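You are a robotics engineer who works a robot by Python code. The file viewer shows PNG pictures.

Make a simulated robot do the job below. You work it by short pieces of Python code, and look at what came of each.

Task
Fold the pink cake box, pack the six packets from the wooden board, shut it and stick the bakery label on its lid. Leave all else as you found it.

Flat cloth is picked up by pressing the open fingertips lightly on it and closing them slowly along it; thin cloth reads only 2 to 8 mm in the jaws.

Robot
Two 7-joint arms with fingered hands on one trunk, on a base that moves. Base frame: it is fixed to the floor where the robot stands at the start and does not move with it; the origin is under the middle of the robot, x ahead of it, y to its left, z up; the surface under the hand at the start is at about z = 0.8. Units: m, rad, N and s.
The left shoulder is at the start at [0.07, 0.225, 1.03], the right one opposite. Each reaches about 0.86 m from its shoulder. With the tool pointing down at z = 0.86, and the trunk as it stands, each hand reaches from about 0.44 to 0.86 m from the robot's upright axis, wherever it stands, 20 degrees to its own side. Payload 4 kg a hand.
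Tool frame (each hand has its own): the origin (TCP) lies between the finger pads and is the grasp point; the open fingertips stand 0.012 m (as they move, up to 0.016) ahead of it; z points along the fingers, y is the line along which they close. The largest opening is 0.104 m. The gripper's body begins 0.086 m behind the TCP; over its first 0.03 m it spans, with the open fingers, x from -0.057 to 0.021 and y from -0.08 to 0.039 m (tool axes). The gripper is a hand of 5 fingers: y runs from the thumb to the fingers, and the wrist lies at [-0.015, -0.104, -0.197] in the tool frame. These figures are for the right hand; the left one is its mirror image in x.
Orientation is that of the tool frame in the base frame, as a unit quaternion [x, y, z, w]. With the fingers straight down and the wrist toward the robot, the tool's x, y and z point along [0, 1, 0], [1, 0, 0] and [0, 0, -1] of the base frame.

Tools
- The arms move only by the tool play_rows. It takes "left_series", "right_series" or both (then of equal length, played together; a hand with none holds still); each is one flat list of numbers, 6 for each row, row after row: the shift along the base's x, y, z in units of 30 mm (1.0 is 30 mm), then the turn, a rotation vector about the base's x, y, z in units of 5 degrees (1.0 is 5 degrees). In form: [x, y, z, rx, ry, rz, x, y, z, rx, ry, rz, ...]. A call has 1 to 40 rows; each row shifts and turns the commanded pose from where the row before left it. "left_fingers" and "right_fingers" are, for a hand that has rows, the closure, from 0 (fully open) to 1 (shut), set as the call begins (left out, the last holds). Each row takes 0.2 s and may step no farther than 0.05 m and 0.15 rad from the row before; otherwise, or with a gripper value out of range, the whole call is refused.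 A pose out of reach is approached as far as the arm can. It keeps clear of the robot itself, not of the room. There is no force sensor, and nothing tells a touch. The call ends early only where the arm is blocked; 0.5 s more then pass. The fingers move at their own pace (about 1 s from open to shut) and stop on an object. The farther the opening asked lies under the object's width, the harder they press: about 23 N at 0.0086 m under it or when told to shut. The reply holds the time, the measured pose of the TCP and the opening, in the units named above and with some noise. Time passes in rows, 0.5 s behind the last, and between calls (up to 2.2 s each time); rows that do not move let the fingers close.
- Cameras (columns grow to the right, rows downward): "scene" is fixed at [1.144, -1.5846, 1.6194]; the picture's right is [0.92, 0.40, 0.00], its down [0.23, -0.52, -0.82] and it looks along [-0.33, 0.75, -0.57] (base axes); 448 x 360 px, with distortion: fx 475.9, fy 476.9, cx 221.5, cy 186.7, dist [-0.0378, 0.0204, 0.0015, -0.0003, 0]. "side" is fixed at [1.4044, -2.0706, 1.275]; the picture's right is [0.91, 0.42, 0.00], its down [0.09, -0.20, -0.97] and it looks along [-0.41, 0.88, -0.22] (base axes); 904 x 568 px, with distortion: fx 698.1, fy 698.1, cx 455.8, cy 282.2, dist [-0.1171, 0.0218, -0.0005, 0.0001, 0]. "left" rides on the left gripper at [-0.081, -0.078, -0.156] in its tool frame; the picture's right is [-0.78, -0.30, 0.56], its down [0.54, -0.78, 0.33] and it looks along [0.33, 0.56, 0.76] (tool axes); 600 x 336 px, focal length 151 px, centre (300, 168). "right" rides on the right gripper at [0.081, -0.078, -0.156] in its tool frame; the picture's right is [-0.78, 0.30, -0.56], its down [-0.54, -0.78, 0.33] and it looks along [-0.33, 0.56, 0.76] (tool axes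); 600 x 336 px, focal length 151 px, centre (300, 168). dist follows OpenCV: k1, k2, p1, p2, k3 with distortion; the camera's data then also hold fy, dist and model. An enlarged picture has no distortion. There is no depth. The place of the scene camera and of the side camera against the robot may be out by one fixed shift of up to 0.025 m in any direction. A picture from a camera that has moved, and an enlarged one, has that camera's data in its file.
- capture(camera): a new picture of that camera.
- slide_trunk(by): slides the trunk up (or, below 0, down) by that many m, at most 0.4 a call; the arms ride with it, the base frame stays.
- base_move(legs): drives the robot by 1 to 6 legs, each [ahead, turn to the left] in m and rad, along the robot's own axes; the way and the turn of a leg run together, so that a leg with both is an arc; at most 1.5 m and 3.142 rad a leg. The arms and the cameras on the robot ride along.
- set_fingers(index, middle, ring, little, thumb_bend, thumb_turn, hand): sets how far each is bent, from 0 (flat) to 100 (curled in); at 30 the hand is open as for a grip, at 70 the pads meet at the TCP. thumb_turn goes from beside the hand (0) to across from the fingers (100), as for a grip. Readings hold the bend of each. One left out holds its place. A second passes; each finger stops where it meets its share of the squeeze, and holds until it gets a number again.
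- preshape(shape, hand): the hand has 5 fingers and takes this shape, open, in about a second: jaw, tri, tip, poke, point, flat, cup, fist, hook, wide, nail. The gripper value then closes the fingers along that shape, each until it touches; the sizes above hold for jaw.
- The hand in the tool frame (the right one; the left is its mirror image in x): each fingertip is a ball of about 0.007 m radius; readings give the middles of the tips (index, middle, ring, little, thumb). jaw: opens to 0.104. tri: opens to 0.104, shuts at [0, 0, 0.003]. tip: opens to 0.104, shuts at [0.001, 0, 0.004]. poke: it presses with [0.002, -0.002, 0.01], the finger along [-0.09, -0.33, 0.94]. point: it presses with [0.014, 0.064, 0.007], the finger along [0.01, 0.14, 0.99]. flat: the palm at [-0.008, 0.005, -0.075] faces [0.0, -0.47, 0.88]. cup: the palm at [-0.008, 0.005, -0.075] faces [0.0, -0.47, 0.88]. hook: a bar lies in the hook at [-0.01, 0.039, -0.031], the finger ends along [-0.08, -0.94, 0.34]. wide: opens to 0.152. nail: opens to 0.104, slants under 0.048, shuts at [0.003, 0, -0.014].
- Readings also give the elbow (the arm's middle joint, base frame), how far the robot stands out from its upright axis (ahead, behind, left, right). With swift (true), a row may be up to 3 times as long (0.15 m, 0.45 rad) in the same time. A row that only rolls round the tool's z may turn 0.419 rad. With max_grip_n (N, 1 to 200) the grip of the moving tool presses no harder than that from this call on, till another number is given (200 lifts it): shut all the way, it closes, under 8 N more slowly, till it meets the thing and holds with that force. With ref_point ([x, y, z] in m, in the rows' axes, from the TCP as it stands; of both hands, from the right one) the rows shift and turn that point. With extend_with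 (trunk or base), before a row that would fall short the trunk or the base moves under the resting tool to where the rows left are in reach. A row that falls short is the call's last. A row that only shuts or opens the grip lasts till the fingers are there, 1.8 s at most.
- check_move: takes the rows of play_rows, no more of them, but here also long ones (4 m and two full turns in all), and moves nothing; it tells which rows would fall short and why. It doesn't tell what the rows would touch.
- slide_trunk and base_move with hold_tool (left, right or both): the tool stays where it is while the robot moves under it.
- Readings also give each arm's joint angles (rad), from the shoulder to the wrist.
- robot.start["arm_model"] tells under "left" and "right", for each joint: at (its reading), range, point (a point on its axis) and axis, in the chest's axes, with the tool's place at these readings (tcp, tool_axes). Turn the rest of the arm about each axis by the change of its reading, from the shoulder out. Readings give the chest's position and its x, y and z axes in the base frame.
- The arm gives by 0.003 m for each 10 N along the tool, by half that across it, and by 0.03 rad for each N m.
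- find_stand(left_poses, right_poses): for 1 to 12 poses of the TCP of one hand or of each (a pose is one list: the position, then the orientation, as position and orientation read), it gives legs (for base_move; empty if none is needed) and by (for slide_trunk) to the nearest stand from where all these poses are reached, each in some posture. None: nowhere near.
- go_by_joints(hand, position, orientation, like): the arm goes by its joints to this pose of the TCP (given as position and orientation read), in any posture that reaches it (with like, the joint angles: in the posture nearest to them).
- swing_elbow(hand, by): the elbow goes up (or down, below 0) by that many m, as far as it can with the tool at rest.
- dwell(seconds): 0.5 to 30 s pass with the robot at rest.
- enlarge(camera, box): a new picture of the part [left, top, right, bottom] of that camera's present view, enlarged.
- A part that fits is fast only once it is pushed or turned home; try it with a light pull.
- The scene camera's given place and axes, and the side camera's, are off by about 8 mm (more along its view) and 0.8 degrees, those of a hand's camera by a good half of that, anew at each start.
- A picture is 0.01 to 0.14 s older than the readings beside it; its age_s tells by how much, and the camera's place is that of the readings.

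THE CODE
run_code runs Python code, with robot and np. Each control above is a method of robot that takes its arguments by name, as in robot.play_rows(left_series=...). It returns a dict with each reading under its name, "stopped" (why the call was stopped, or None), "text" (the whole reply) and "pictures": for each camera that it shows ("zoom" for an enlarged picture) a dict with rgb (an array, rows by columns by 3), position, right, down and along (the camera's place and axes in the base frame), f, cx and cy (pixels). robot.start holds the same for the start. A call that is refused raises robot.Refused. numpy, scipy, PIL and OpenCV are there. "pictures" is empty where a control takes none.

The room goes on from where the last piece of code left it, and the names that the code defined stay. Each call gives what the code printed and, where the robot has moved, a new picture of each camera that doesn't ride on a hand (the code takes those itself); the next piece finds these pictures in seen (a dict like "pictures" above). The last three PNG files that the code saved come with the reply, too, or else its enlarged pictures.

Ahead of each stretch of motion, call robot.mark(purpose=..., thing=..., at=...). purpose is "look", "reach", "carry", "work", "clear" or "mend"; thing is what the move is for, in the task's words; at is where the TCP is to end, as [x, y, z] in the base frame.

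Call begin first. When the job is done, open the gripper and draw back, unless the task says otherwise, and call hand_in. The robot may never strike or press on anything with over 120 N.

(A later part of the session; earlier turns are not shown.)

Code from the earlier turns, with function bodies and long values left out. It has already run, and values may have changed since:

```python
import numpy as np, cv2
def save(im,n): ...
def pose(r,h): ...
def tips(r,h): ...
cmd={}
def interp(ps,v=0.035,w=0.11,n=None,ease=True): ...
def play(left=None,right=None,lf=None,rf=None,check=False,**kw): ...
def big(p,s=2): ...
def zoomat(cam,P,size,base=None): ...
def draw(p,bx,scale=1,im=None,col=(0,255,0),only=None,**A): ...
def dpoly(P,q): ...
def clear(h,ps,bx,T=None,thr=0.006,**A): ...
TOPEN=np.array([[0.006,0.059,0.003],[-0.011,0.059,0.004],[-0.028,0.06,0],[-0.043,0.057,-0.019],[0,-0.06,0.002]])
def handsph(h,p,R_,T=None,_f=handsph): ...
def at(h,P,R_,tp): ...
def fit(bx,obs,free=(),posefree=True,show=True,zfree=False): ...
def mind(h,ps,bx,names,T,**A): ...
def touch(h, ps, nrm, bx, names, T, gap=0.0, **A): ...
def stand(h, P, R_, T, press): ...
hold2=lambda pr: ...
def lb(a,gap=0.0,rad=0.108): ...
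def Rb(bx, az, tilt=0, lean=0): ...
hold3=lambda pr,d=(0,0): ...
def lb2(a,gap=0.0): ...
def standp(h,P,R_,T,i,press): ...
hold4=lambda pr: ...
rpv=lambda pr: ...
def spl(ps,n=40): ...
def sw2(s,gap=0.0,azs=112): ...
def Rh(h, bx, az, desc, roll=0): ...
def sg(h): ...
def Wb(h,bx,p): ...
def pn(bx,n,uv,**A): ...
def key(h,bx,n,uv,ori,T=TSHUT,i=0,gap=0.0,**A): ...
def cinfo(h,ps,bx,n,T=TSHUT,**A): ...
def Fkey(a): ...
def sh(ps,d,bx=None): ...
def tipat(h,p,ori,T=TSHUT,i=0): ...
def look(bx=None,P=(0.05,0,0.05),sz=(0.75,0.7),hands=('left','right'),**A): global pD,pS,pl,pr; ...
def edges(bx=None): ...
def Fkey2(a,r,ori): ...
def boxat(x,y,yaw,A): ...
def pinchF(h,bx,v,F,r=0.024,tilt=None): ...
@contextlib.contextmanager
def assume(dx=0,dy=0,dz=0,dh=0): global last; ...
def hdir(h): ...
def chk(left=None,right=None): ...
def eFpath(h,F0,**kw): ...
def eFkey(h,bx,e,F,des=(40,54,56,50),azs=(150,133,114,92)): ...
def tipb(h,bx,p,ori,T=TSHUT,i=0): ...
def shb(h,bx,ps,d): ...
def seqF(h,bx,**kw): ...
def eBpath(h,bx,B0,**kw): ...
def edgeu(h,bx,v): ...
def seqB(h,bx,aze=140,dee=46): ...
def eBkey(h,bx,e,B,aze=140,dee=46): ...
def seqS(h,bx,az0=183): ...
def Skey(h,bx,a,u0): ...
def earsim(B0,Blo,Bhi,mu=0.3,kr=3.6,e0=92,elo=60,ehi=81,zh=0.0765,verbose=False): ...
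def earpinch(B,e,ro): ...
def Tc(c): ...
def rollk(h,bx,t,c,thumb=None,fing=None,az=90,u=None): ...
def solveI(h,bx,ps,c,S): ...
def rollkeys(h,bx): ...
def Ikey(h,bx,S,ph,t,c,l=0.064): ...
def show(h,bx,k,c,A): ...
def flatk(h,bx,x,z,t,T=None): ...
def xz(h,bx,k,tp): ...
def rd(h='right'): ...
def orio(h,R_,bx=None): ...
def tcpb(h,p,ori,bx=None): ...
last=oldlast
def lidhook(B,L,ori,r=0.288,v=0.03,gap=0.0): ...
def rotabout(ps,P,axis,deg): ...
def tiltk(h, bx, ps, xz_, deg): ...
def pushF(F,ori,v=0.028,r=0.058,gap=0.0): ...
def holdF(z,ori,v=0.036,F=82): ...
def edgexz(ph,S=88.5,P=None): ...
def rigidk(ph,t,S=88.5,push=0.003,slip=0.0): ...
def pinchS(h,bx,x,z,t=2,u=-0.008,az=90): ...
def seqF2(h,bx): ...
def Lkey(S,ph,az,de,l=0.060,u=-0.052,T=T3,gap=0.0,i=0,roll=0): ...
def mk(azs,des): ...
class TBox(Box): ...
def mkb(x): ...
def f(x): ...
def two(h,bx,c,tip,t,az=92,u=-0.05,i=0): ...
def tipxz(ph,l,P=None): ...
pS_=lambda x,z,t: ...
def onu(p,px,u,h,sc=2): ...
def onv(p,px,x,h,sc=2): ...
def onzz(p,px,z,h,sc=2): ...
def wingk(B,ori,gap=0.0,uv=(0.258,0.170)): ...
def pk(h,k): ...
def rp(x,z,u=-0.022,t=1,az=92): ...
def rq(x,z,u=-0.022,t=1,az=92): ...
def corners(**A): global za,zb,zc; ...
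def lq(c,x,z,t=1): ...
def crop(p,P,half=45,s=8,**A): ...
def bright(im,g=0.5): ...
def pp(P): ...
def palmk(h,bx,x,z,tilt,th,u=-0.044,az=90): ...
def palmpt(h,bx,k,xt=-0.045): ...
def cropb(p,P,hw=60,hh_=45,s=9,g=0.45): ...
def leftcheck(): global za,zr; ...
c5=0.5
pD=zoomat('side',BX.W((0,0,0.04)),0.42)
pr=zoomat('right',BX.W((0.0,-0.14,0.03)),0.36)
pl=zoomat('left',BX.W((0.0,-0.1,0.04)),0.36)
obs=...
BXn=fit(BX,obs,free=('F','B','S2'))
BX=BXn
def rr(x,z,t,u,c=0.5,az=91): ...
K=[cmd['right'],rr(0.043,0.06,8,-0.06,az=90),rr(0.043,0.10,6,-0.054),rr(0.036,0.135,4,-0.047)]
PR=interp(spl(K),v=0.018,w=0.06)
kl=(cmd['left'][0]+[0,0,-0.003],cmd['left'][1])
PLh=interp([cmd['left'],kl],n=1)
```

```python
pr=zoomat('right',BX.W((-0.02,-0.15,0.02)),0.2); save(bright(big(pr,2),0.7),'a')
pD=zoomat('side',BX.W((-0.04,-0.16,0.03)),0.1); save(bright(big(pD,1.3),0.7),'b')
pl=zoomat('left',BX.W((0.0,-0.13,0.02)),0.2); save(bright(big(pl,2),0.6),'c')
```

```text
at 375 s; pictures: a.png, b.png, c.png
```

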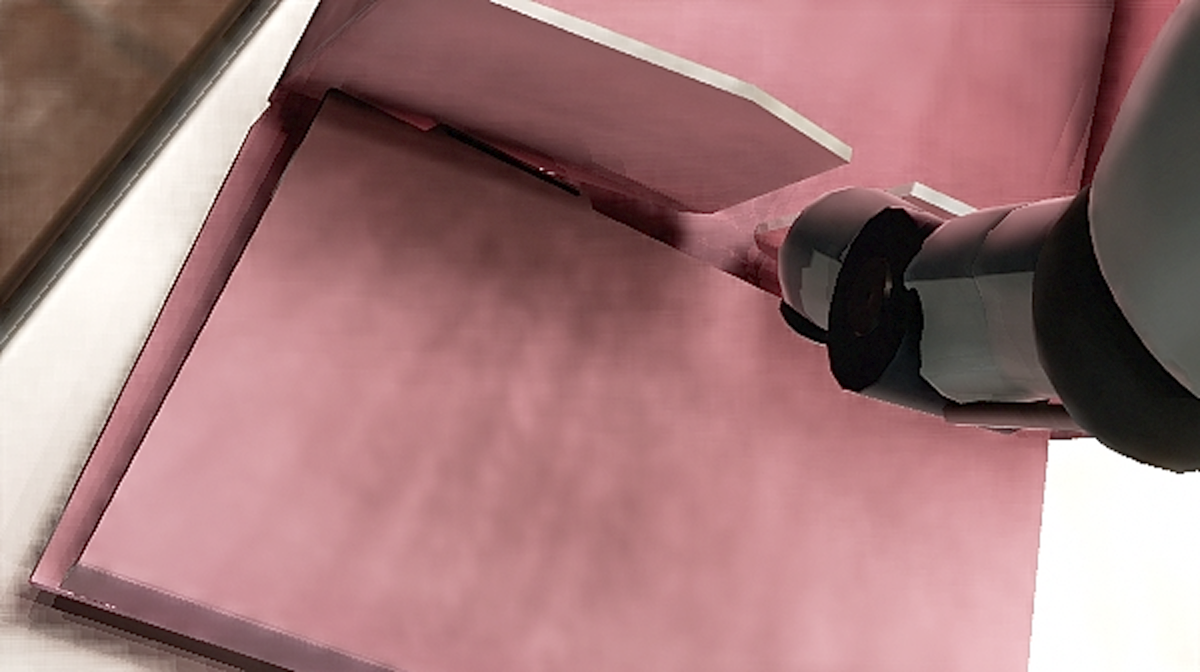

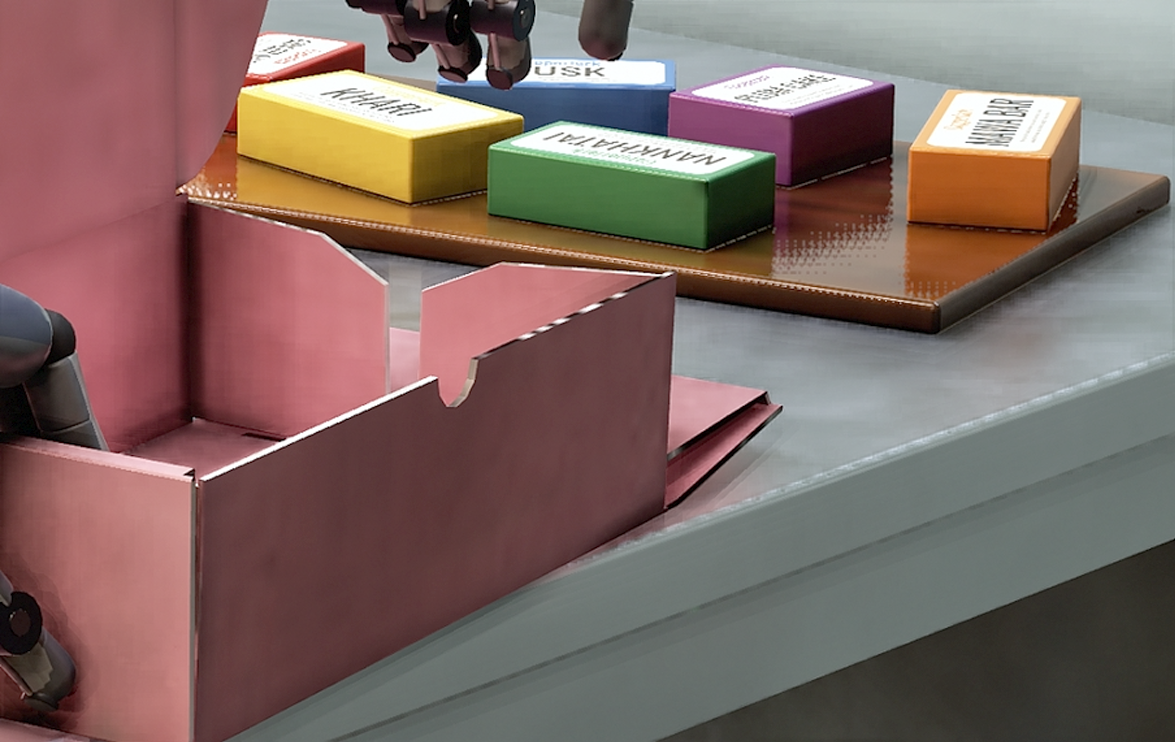

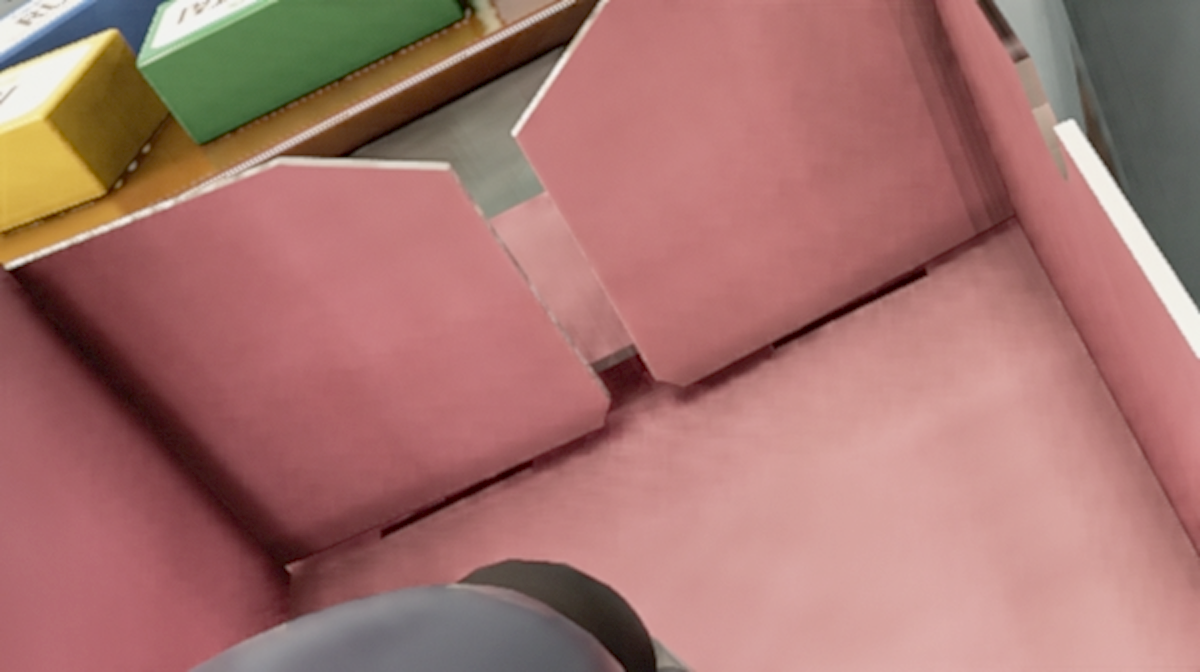

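```python
BX.A.update(S2=12,P2=75,I2=100,eF2=94,eB2=94)
def r0(x,z,t=0,u=-0.017,az=90): return at('right',Wb('right',BX,(u,0.1325-x,z)),Rh('right',BX,az,62.2-t,0),TOPEN[0])
K=[cmd['right'],r0(0.03,0.125,2,-0.035),r0(-0.004,0.102,1,-0.021),r0(-0.016,0.075),r0(-0.015,0.052)]
P_a=interp(spl(K),v=0.02,w=0.06)
P_b=interp([K[-1],r0(0.0,0.047),r0(0.024,0.047)],n=4,ease=False)
for k in P_a: print(xz('right',BX,k,TOPEN[0]),xz('right',BX,k,TOPEN[4]),clear('right',k,BX,TOPEN,0.012))
print(clear('right',P_b[-1],BX,TOPEN,0.012,eF2=115,eB2=115))
print(chk(None,P_a+P_b))
```

```text
(0.053, 0.137) (-0.066, 0.131) {}
(0.037, 0.129) (-0.082, 0.125) {}
(0.021, 0.12) (-0.098, 0.118) {}
(0.006, 0.111) (-0.113, 0.109) {}
(-0.007, 0.098) (-0.126, 0.097) {}
(-0.015, 0.08) (-0.134, 0.081) {}
(-0.016, 0.061) (-0.135, 0.062) {}
(-0.015, 0.052) (-0.134, 0.053) {'eF2:f1tip': 11, 'eB2:f1tip': 12, 'eB2:f2tip': 11}
{'eF2:f1tip': 6, 'eF2:f0': 5, 'eF2:f0tip': 1, 'eF2:f1': 11, 'eB2:f3tip': -3, 'eB2:f1tip': 7, 'eB2:f2tip': -2, 'eB2:f2': 5, 'eB2:f3': 12, 'eB2:f1': 12}
every row is in reach
at 375 s; pictures: scene, side
```

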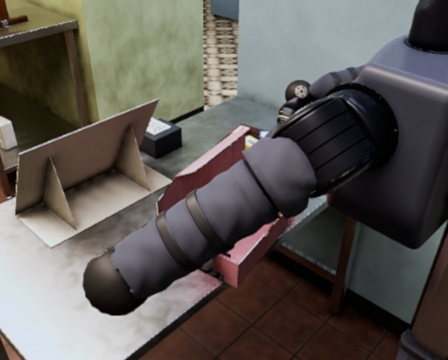

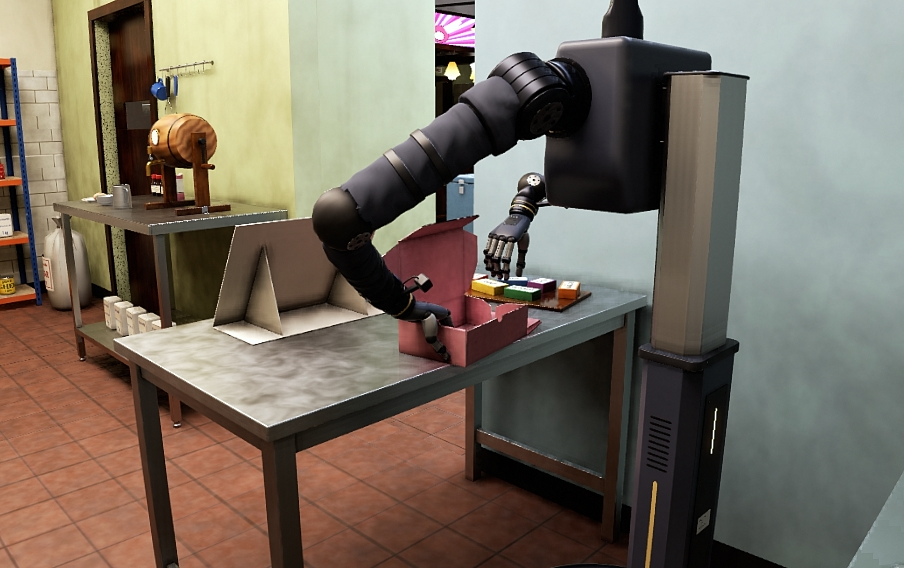

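```python
K=[cmd['right'],r0(0.03,0.125,2,-0.035),r0(-0.002,0.102,1,-0.022),r0(-0.013,0.075,0,-0.019),r0(-0.011,0.053,0,-0.019),r0(0.002,0.047,0,-0.019),r0(0.024,0.047,0,-0.019)]
PR=interp(spl(K),v=0.018,w=0.06)
print(len(PR),chk(None,PR))
robot.mark(purpose='mend',thing='right ears of the cake box, to free the inner wall',at=PR[-1][0].round(3).tolist())
r=play(None,PR,rf=0.0)
rd('left'); rd('right')
BX.A.update(S2=35,P2=42,I2=52,eF2=115,eB2=115)
look(BX)
```

```text
11 every row is in reach
right pos [ 0.852 -0.526  0.851] err mm [-1.4  1.3 -0.5] rot [-0.3  0.  -0.4] w 0.0977 q [ 0.9   0.79 -1.44  1.5  -1.33  0.94  1.78] elb [ 1.122 -0.326  1.169]
[69.0, 69.0, 69.0, 69.0, 67.0, 100.0] x,z: [(0.014, 0.018), (0.014, 0.013), (0.014, 0.011), (0.014, 0.017), (-0.004, 0.017)] u [-0.048 -0.033 -0.015  0.002 -0.044] err [ 2.5 -1.9  8.3]
[33.0, 30.0, 30.0, 31.0, 34.0, 97.0] x,z: [(0.019, 0.046), (0.023, 0.046), (0.023, 0.049), (0.02, 0.068), (-0.096, 0.047)] u [-0.017 -0.     0.017  0.032 -0.012] err [ 1.5 -1.1 -0.5]
at 378 s; pictures: scene, side, a.png, b.png, c.png
```

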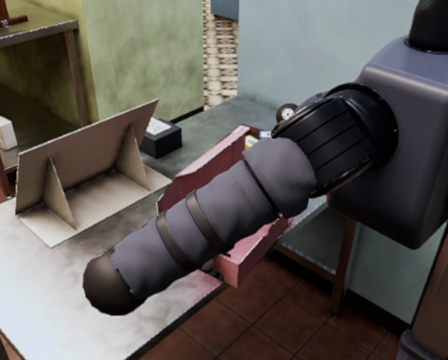

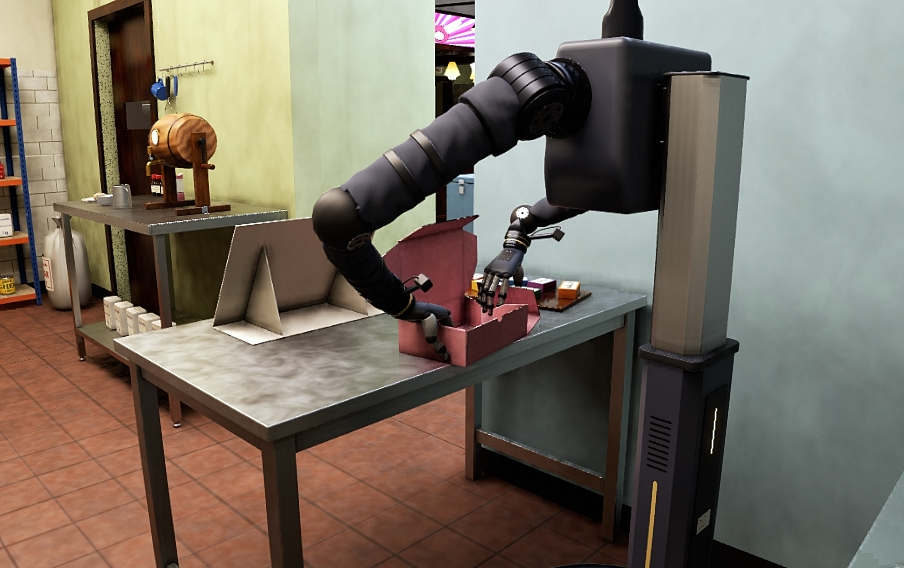

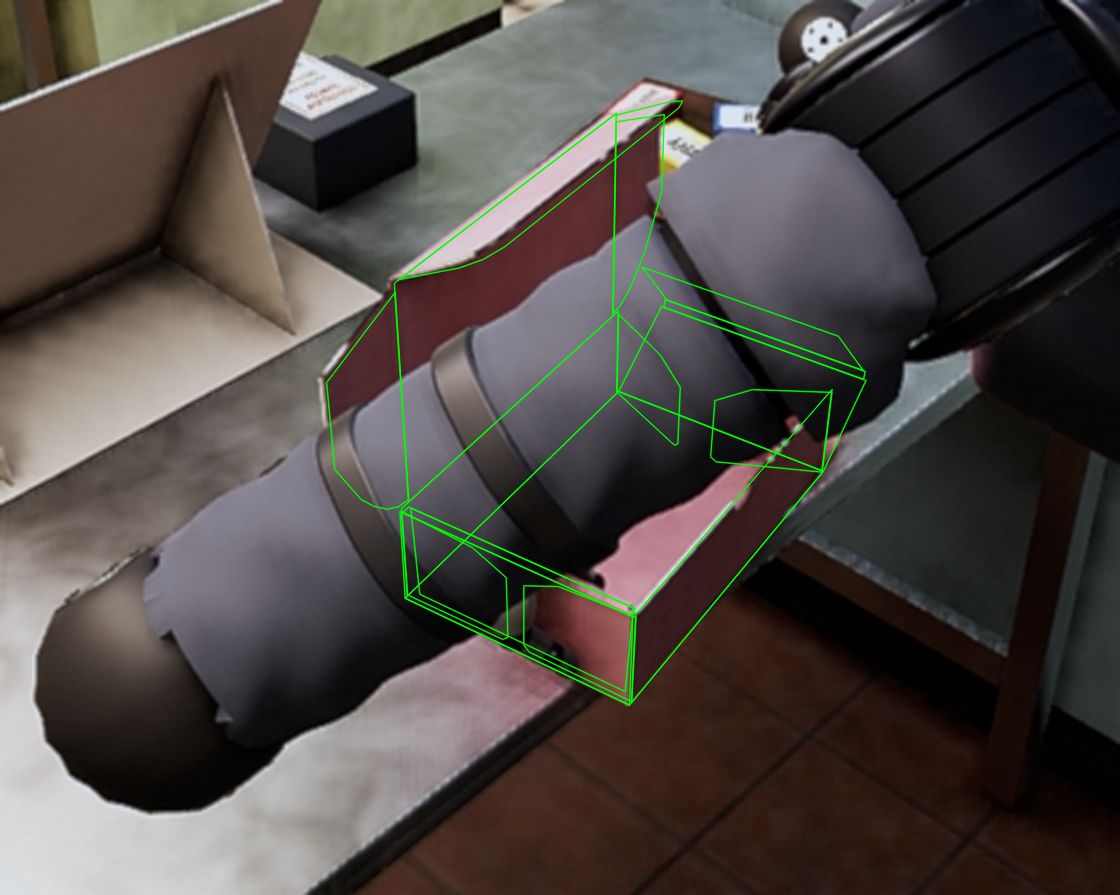

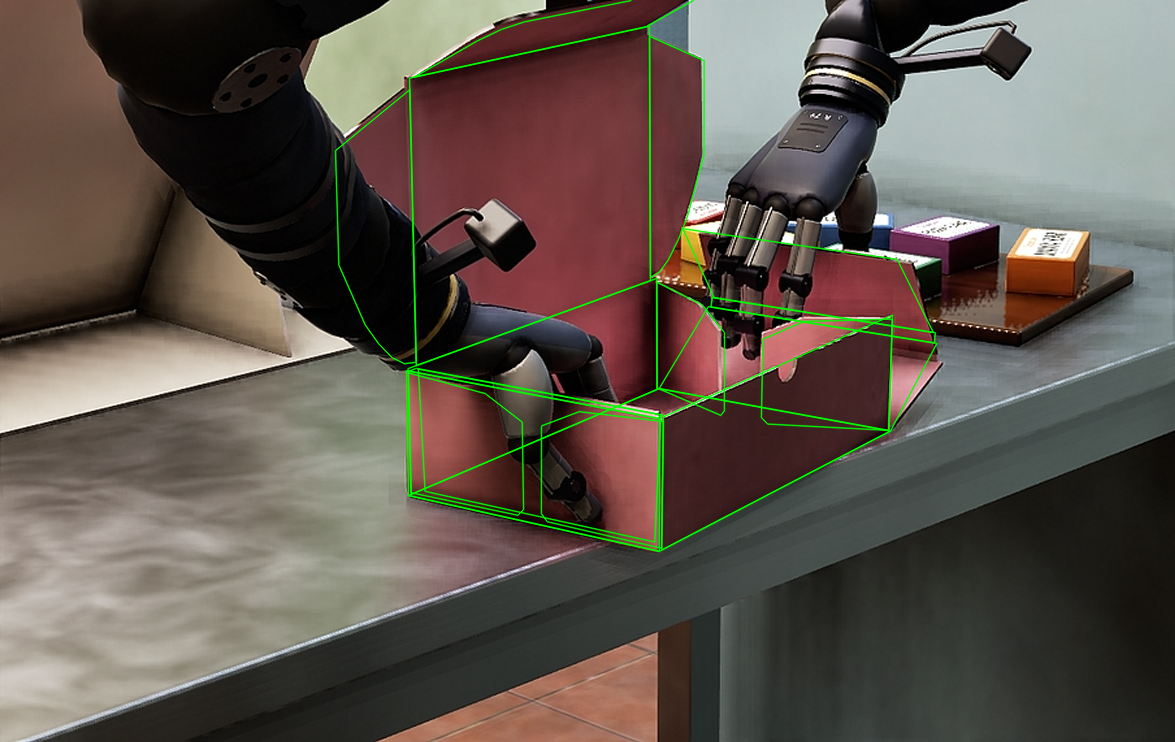

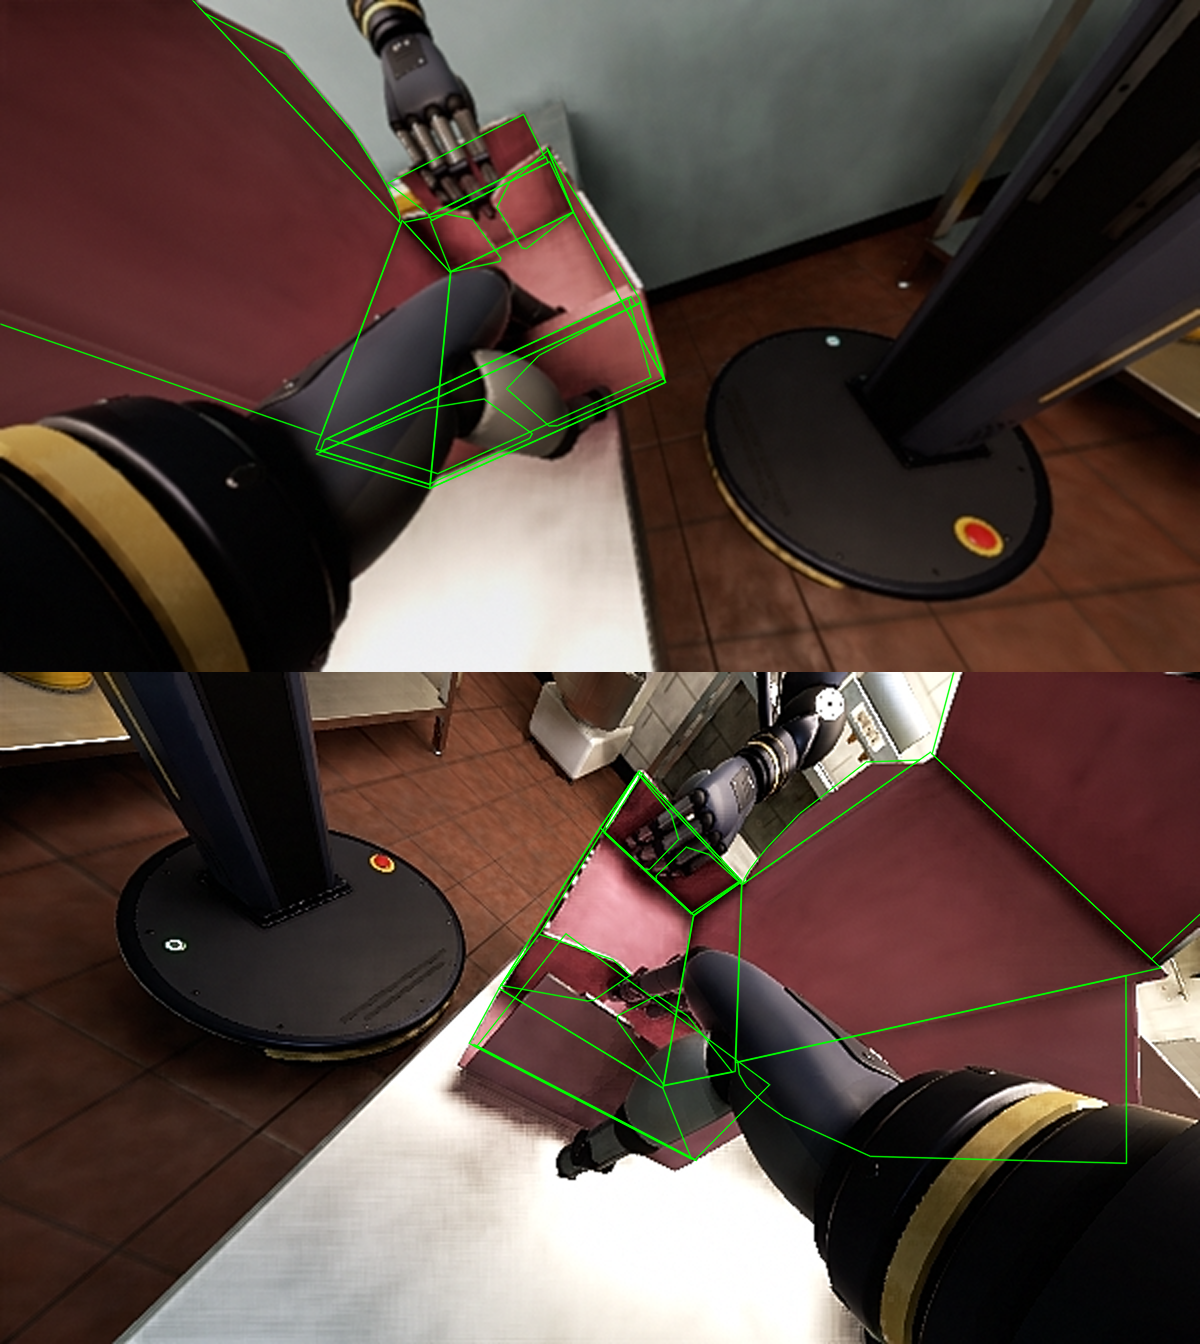

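```python
obs=[(pD,1.3,(914,262),'I2',(-0.081,-0.285)),(pD,1.3,(941,363),'S2',(-0.085,-0.2065)),(pr,2,(551,975-672),'I2',(-0.081,-0.285)),(pr,2,(459,1063-672),'S2',(-0.085,-0.2065))]
b=fit(BX,obs,free=('S2','I2'),posefree=False)
BX.A.update(S2=b.A['S2'],I2=b.A['I2'])
print(np.round(BX.loc(BX.polys()['I2']),3)); print(np.round(BX.loc(BX.polys()['S2']),3))
z1=zoomat('side',BX.W((-0.03,-0.15,0.05)),0.2); save(draw(z1,BX,1.3,only=['S2','P2','I2','eF2','eB2']),'a')
```

```text
box [ 0.997 -0.385] yaw -169.6 {'S2': 23.0, 'I2': 52.6} res [1.5 1.4 6.9 2. ]
[[-0.082 -0.203  0.035]
 [ 0.082 -0.203  0.035]
 [ 0.078 -0.17   0.099]
 [-0.078 -0.17   0.099]]
[[-0.085 -0.132  0.   ]
 [ 0.085 -0.133  0.   ]
 [ 0.085 -0.201  0.029]
 [-0.085 -0.201  0.029]]
at 380 s; pictures: a.png
```

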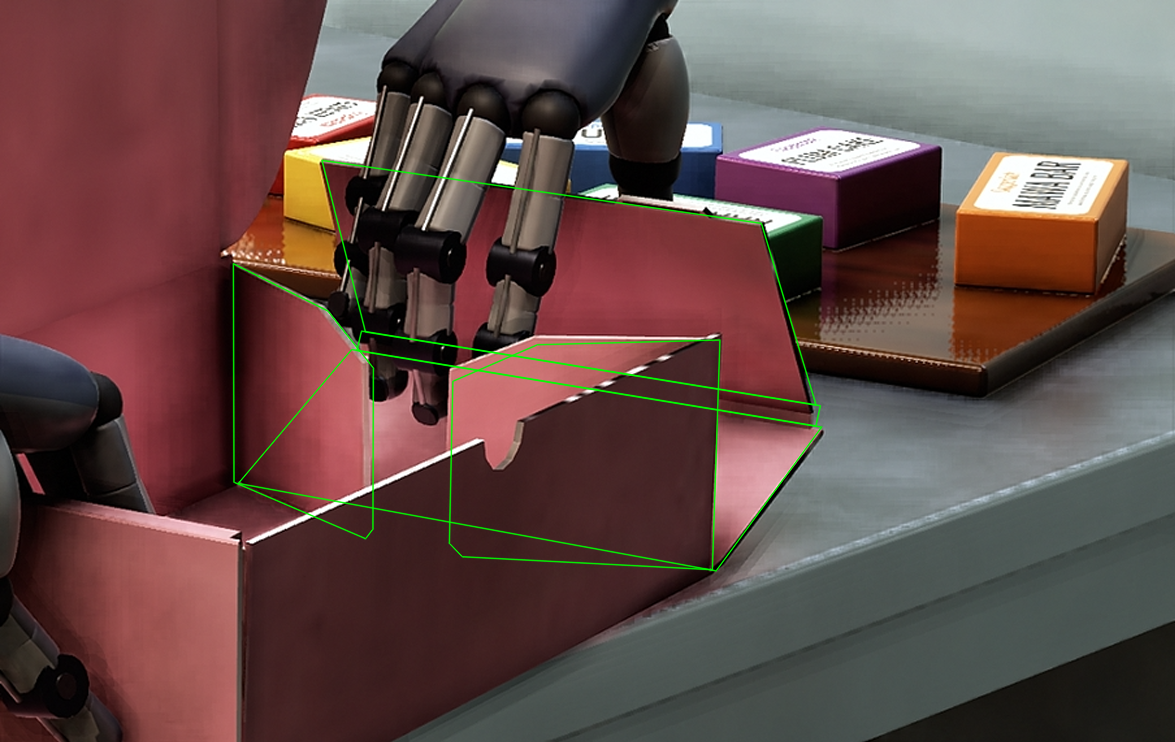

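```python
def th(x,z,t,u,c=0.0,az=90): return at('right',Wb('right',BX,(u,0.1325-x,z)),Rh('right',BX,az,62.2-t,0),Tc(c)[4])
K=[cmd['right'],th(-0.090,0.021,13,-0.013),th(-0.074,0.018,24,-0.015),th(-0.050,0.028,29,-0.024),th(-0.029,0.043,26,-0.033),th(-0.010,0.054,22,-0.038)]
PR=interp(spl(K),v=0.018,w=0.07)
def Sof(k,T=TOPEN):
    for S in np.arange(22,95,1.0):
        S_,r_,lab=handsph('right',*k,T); m=np.array([l.startswith('th') for l in lab]); q=BX.polys(S2=S)
        L=BX.loc(S_[m]); x=0.1325+L[:,1]; side=(x*np.sin(np.radians(S))+L[:,2]*np.cos(np.radians(S)))
        tip=BX.loc(k[0]+k[1]@T[4]); st=(0.1325+tip[1])*np.sin(np.radians(S))+tip[2]*np.cos(np.radians(S))
        d=min((dpoly(S_[m],q[n])-r_[m]).min() for n in ('S2','P2'))
        if d>-0.001 and st<0.02 and (st<0 or S<30): return S
for k in PR:
    S=Sof(k); print(xz('right',BX,k,TOPEN[0]),xz('right',BX,k,TOPEN[4]),S,clear('right',k,BX,TOPEN,0.008,S2=S or 90,eF2=90,eB2=90))
print(len(PR),chk(None,PR))
```

```text
(0.024, 0.046) (-0.095, 0.043) 22.0 {'eF2:f0': 7, 'eB2:f3tip': 6, 'eB2:f3': 8}
(0.025, 0.044) (-0.094, 0.033) 22.0 {'eF2:f0': 6, 'eB2:f3tip': 4, 'eB2:f3': 4}
(0.025, 0.044) (-0.092, 0.026) 22.0 {'eF2:f0': 5, 'eB2:f3tip': 2, 'eB2:f3': 3}
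(0.026, 0.047) (-0.09, 0.021) 22.0 {'eF2:f0': 5, 'eB2:f3tip': 2, 'eB2:f3': 4}
(0.028, 0.052) (-0.087, 0.018) 22.0 {'eF2:f0': 7, 'eB2:f3tip': 5, 'eB2:f3': 7, 'P2:thtip': 6, 'P2:th': 7, 'I2:thtip': 6, 'I2:th': 7}
(0.031, 0.059) (-0.081, 0.018) 22.0 {'S2:thtip': 3, 'P2:thtip': 1, 'P2:th': 3, 'I2:thtip': 1, 'I2:th': 3}
(0.036, 0.067) (-0.073, 0.018) 30.0 {'S2:thtip': 3, 'S2:th': 2, 'P2:thtip': 3, 'P2:th': 0, 'I2:thtip': 6, 'I2:th': 0, 'I2:f3': 5}
(0.048, 0.079) (-0.058, 0.024) 43.0 {'S2:thtip': 6, 'S2:th': -1, 'P2:thtip': 7, 'P2:th': -1, 'I2:th': -1, 'I2:f3': 3}
(0.061, 0.088) (-0.045, 0.032) 22.0 {'S2:thtip': 5, 'I2:th': -8}
(0.075, 0.093) (-0.032, 0.041) 69.0 {'S2:thtip': 3, 'S2:th': 0, 'P2:th': 0, 'I2:th': 2}
(0.092, 0.097) (-0.018, 0.05) 82.0 {'S2:thtip': 1, 'S2:th': 0, 'P2:thtip': 5, 'P2:th': 0, 'I2:th': 5}
(0.1, 0.097) (-0.01, 0.054) 88.0 {'eF2:thtip': 4, 'eF2:th': 7, 'S2:thtip': 0, 'S2:th': 0, 'P2:thtip': 3, 'P2:th': 0, 'I2:th': 4}
12 every row is in reach
at 382 s; pictures: scene, side
```

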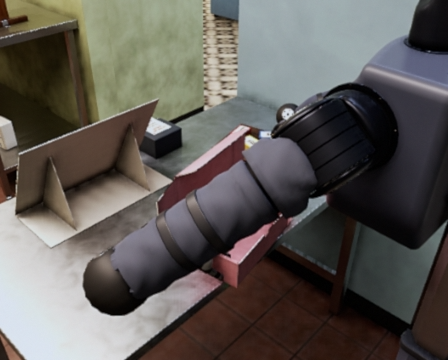

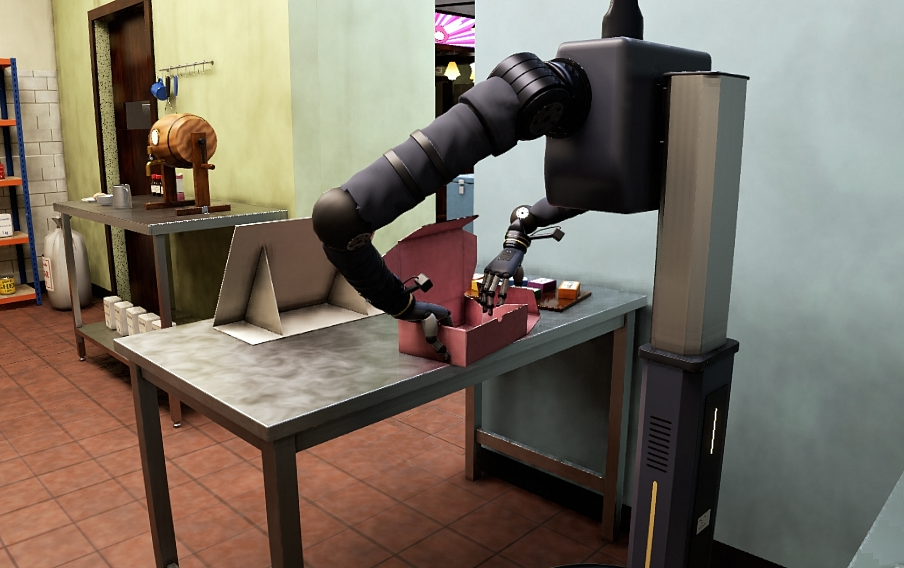

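```python
K=[cmd['right'],th(-0.090,0.021,13,-0.013),th(-0.074,0.018,24,-0.015),th(-0.050,0.028,29,-0.020),th(-0.029,0.043,27,-0.025),th(-0.0095,0.055,25,-0.028)]
PR=interp(spl(K),v=0.018,w=0.07)
print(len(PR),chk(None,PR))
robot.mark(purpose='work',thing='right side wall of the cake box',at=PR[-1][0].round(3).tolist())
r=play(None,PR)
rd('left'); rd('right')
BX.A.update(S2=88,P2=42,I2=52,eF2=90,eB2=90)
look(BX)
```

```text
12 every row is in reach
right pos [ 0.857 -0.608  0.885] err mm [ 0.8 -0.3  1.7] rot [-0.5 -0.2 -0.2] w 0.1002 q [ 0.71  0.76 -1.26  1.48 -0.94  0.97  1.46] elb [ 1.143 -0.346  1.132]
[68.0, 69.0, 69.0, 69.0, 67.0, 100.0] x,z: [(0.014, 0.018), (0.014, 0.013), (0.015, 0.011), (0.015, 0.017), (-0.003, 0.017)] u [-0.048 -0.033 -0.015  0.003 -0.044] err [ 2.7 -2.1  8.3]
[31.0, 30.0, 30.0, 31.0, 21.0, 98.0] x,z: [(0.096, 0.104), (0.098, 0.105), (0.097, 0.108), (0.086, 0.125), (-0.009, 0.056)] u [-0.035 -0.018 -0.001  0.015 -0.03 ] err [-0.8  0.1  1.7]
at 387 s; pictures: scene, side, a.png, b.png, c.png
```

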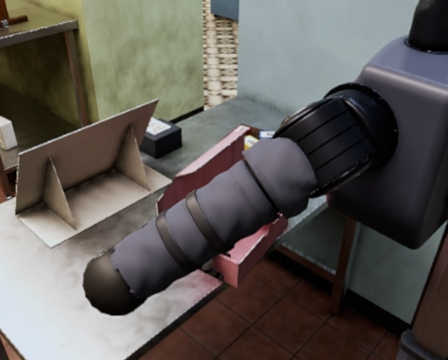

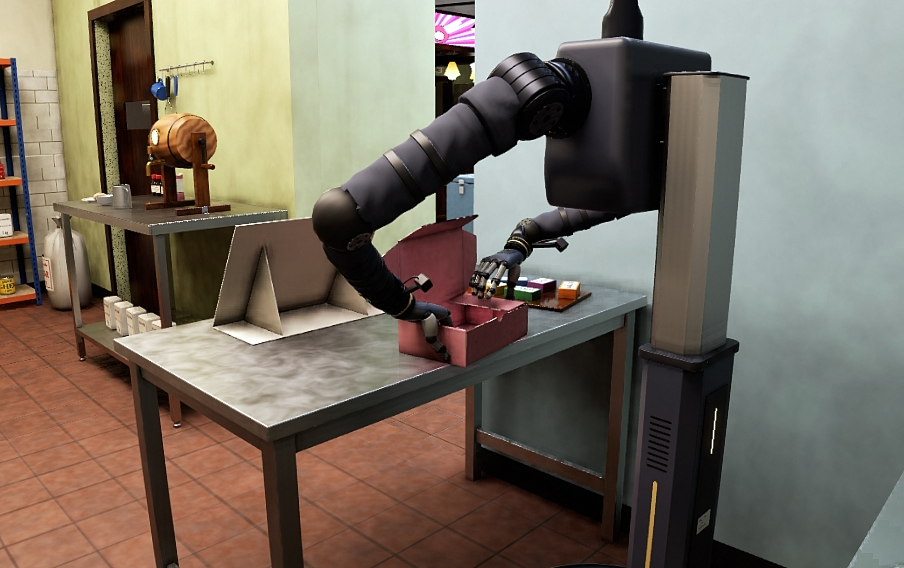

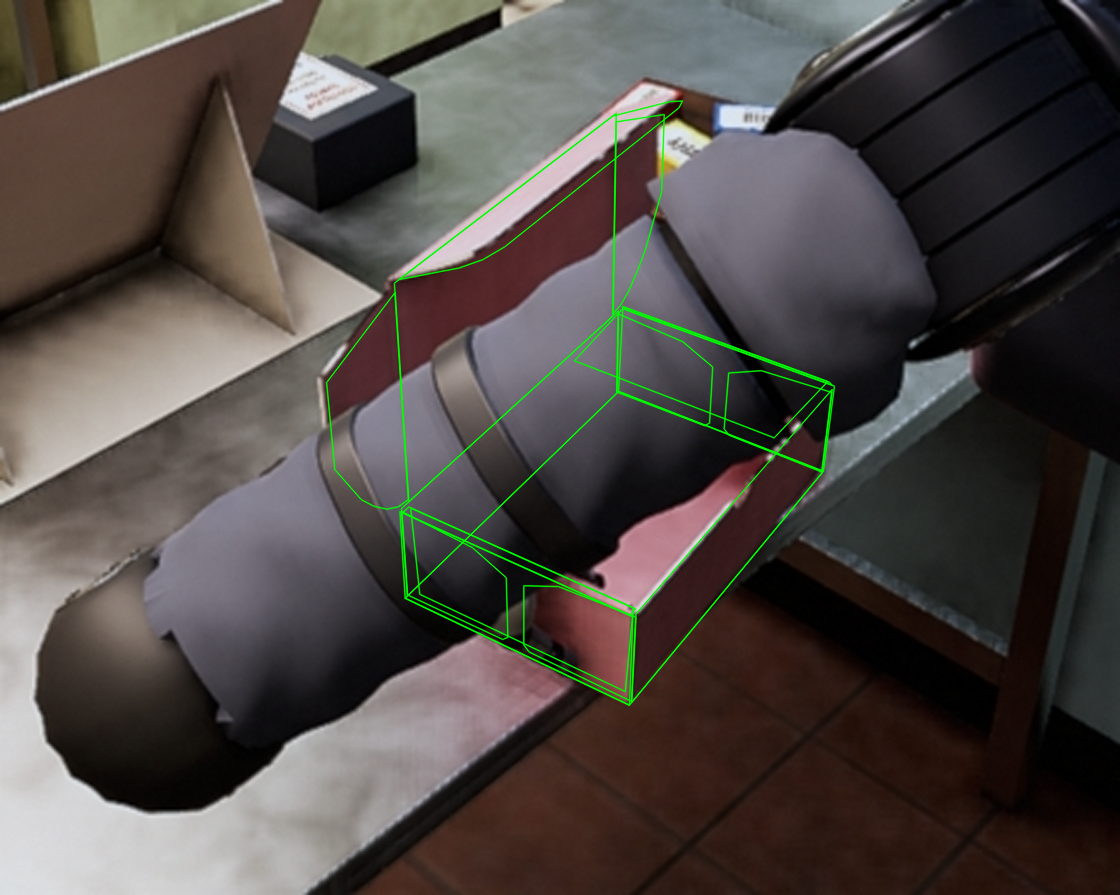

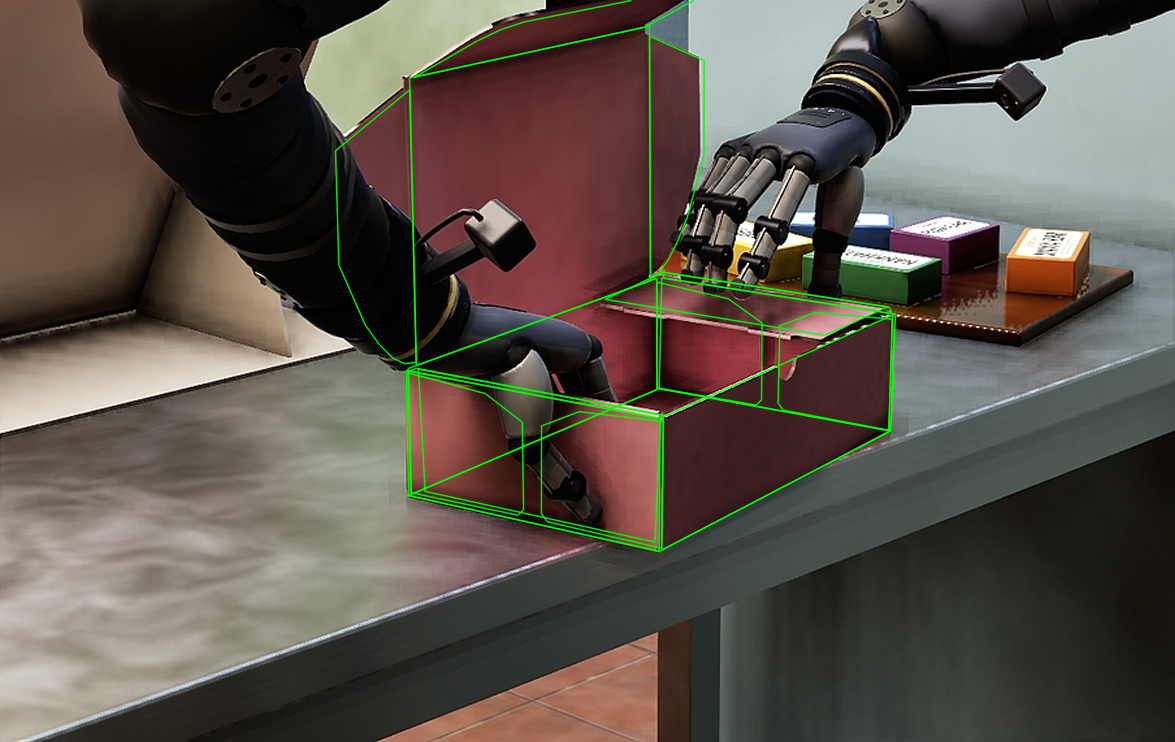

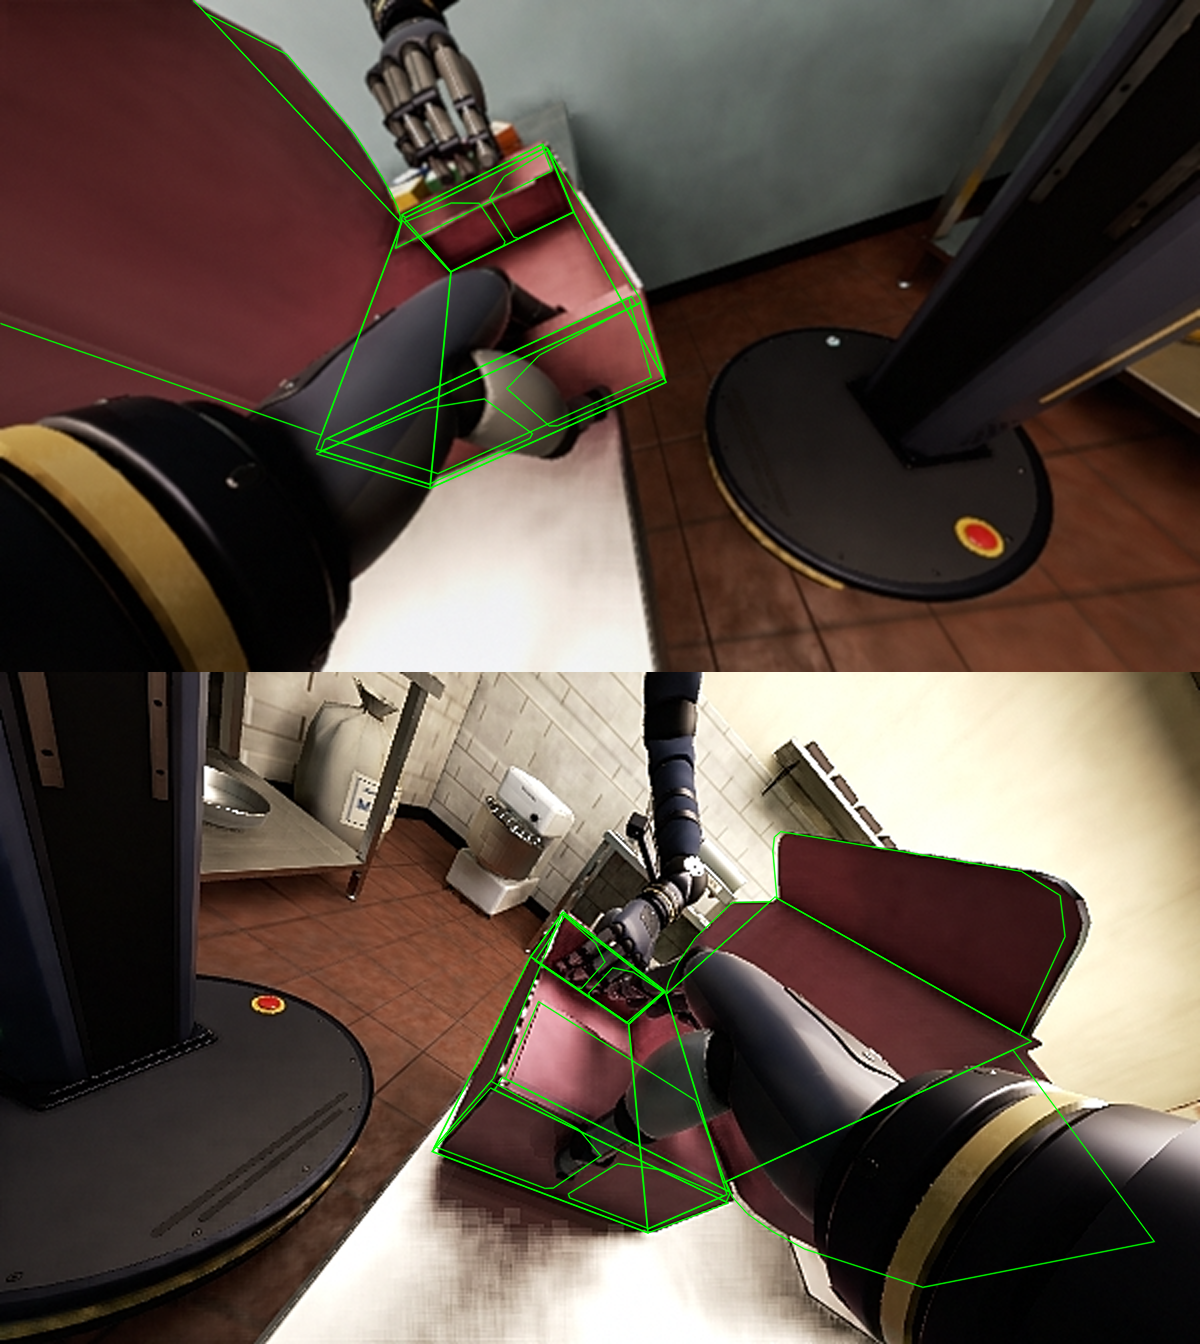

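```python
c4=0.45
k1=th(-0.0095,0.057,25,-0.029,c=c4)
print(xz('right',BX,k1,Tc(c4)[0]),xz('right',BX,k1,Tc(c4)[4]))
P1_=interp([cmd['right'],k1],n=3,ease=False)+[k1]
def rr(x,z,t,u,c=0.45,az=90): return two('right',BX,c,(x,z),t,az=az,u=u)
K=[k1,rr(0.059,0.072,21,-0.036),rr(0.054,0.050,15,-0.038),rr(0.041,0.028,9,-0.040)]
P2_=interp(spl(K),v=0.013,w=0.06)
for k in P2_: print(xz('right',BX,k,Tc(c4)[0]),xz('right',BX,k,Tc(c4)[4]),end=' | ')
print(chk(None,P1_+P2_))
robot.mark(purpose='work',thing='right inner wall of the cake box',at=P2_[-1][0].round(3).tolist())
r=play(None,P1_,rf=c4); rd('right')
T_=BX.loc(tips(last,'right')); xs=0.1325+T_[:,1]
if xs[:3].max()<0.067 and xs[:3].min()>0.04:
    r=play(None,P2_); rd('right'); rd('left')
    BX.A.update(S2=87,P2=70,I2=88)
look(BX)
```

```text
(0.056, 0.086) (-0.01, 0.057)
(0.058, 0.081) (-0.008, 0.053) | (0.059, 0.069) (-0.009, 0.045) | (0.056, 0.057) (-0.013, 0.037) | (0.052, 0.045) (-0.018, 0.029) | (0.045, 0.033) (-0.026, 0.021) | (0.041, 0.028) (-0.03, 0.018) | every row is in reach
right pos [ 0.862 -0.584  0.879] err mm [ 0.7  1.  -0.1] rot [-0.5 -0.2 -0.2] w 0.0809 q [ 0.7   0.78 -1.24  1.44 -0.91  1.02  1.41] elb [ 1.147 -0.339  1.135]
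[43.0, 43.0, 44.0, 47.0, 35.0, 98.0] x,z: [(0.06, 0.092), (0.06, 0.092), (0.057, 0.095), (0.051, 0.105), (-0.025, 0.051)] u [-0.035 -0.018 -0.001  0.013 -0.031] err [-0.5 -1.1 -0.1]
right pos [ 0.862 -0.582  0.848] err mm [ -6.1 -11.4  17.7] rot [-1.4  2.4 -0.2] w 0.0546 q [ 0.79  0.78 -1.39  1.53 -1.19  0.86  1.63] elb [ 1.133 -0.337  1.146]
[45.0, 52.0, 47.0, 48.0, 51.0, 100.0] x,z: [(0.057, 0.05), (0.048, 0.049), (0.054, 0.055), (0.053, 0.07), (-0.016, 0.038)] u [-0.036 -0.019 -0.003  0.013 -0.03 ] err [ 4.3 12.2 17.7]
[68.0, 68.0, 69.0, 69.0, 67.0, 100.0] x,z: [(0.014, 0.018), (0.014, 0.013), (0.014, 0.011), (0.014, 0.017), (-0.005, 0.017)] u [-0.048 -0.034 -0.015  0.002 -0.043] err [ 2.6 -1.6  8.3]
at 390 s; pictures: scene, side, a.png, b.png, c.png
```

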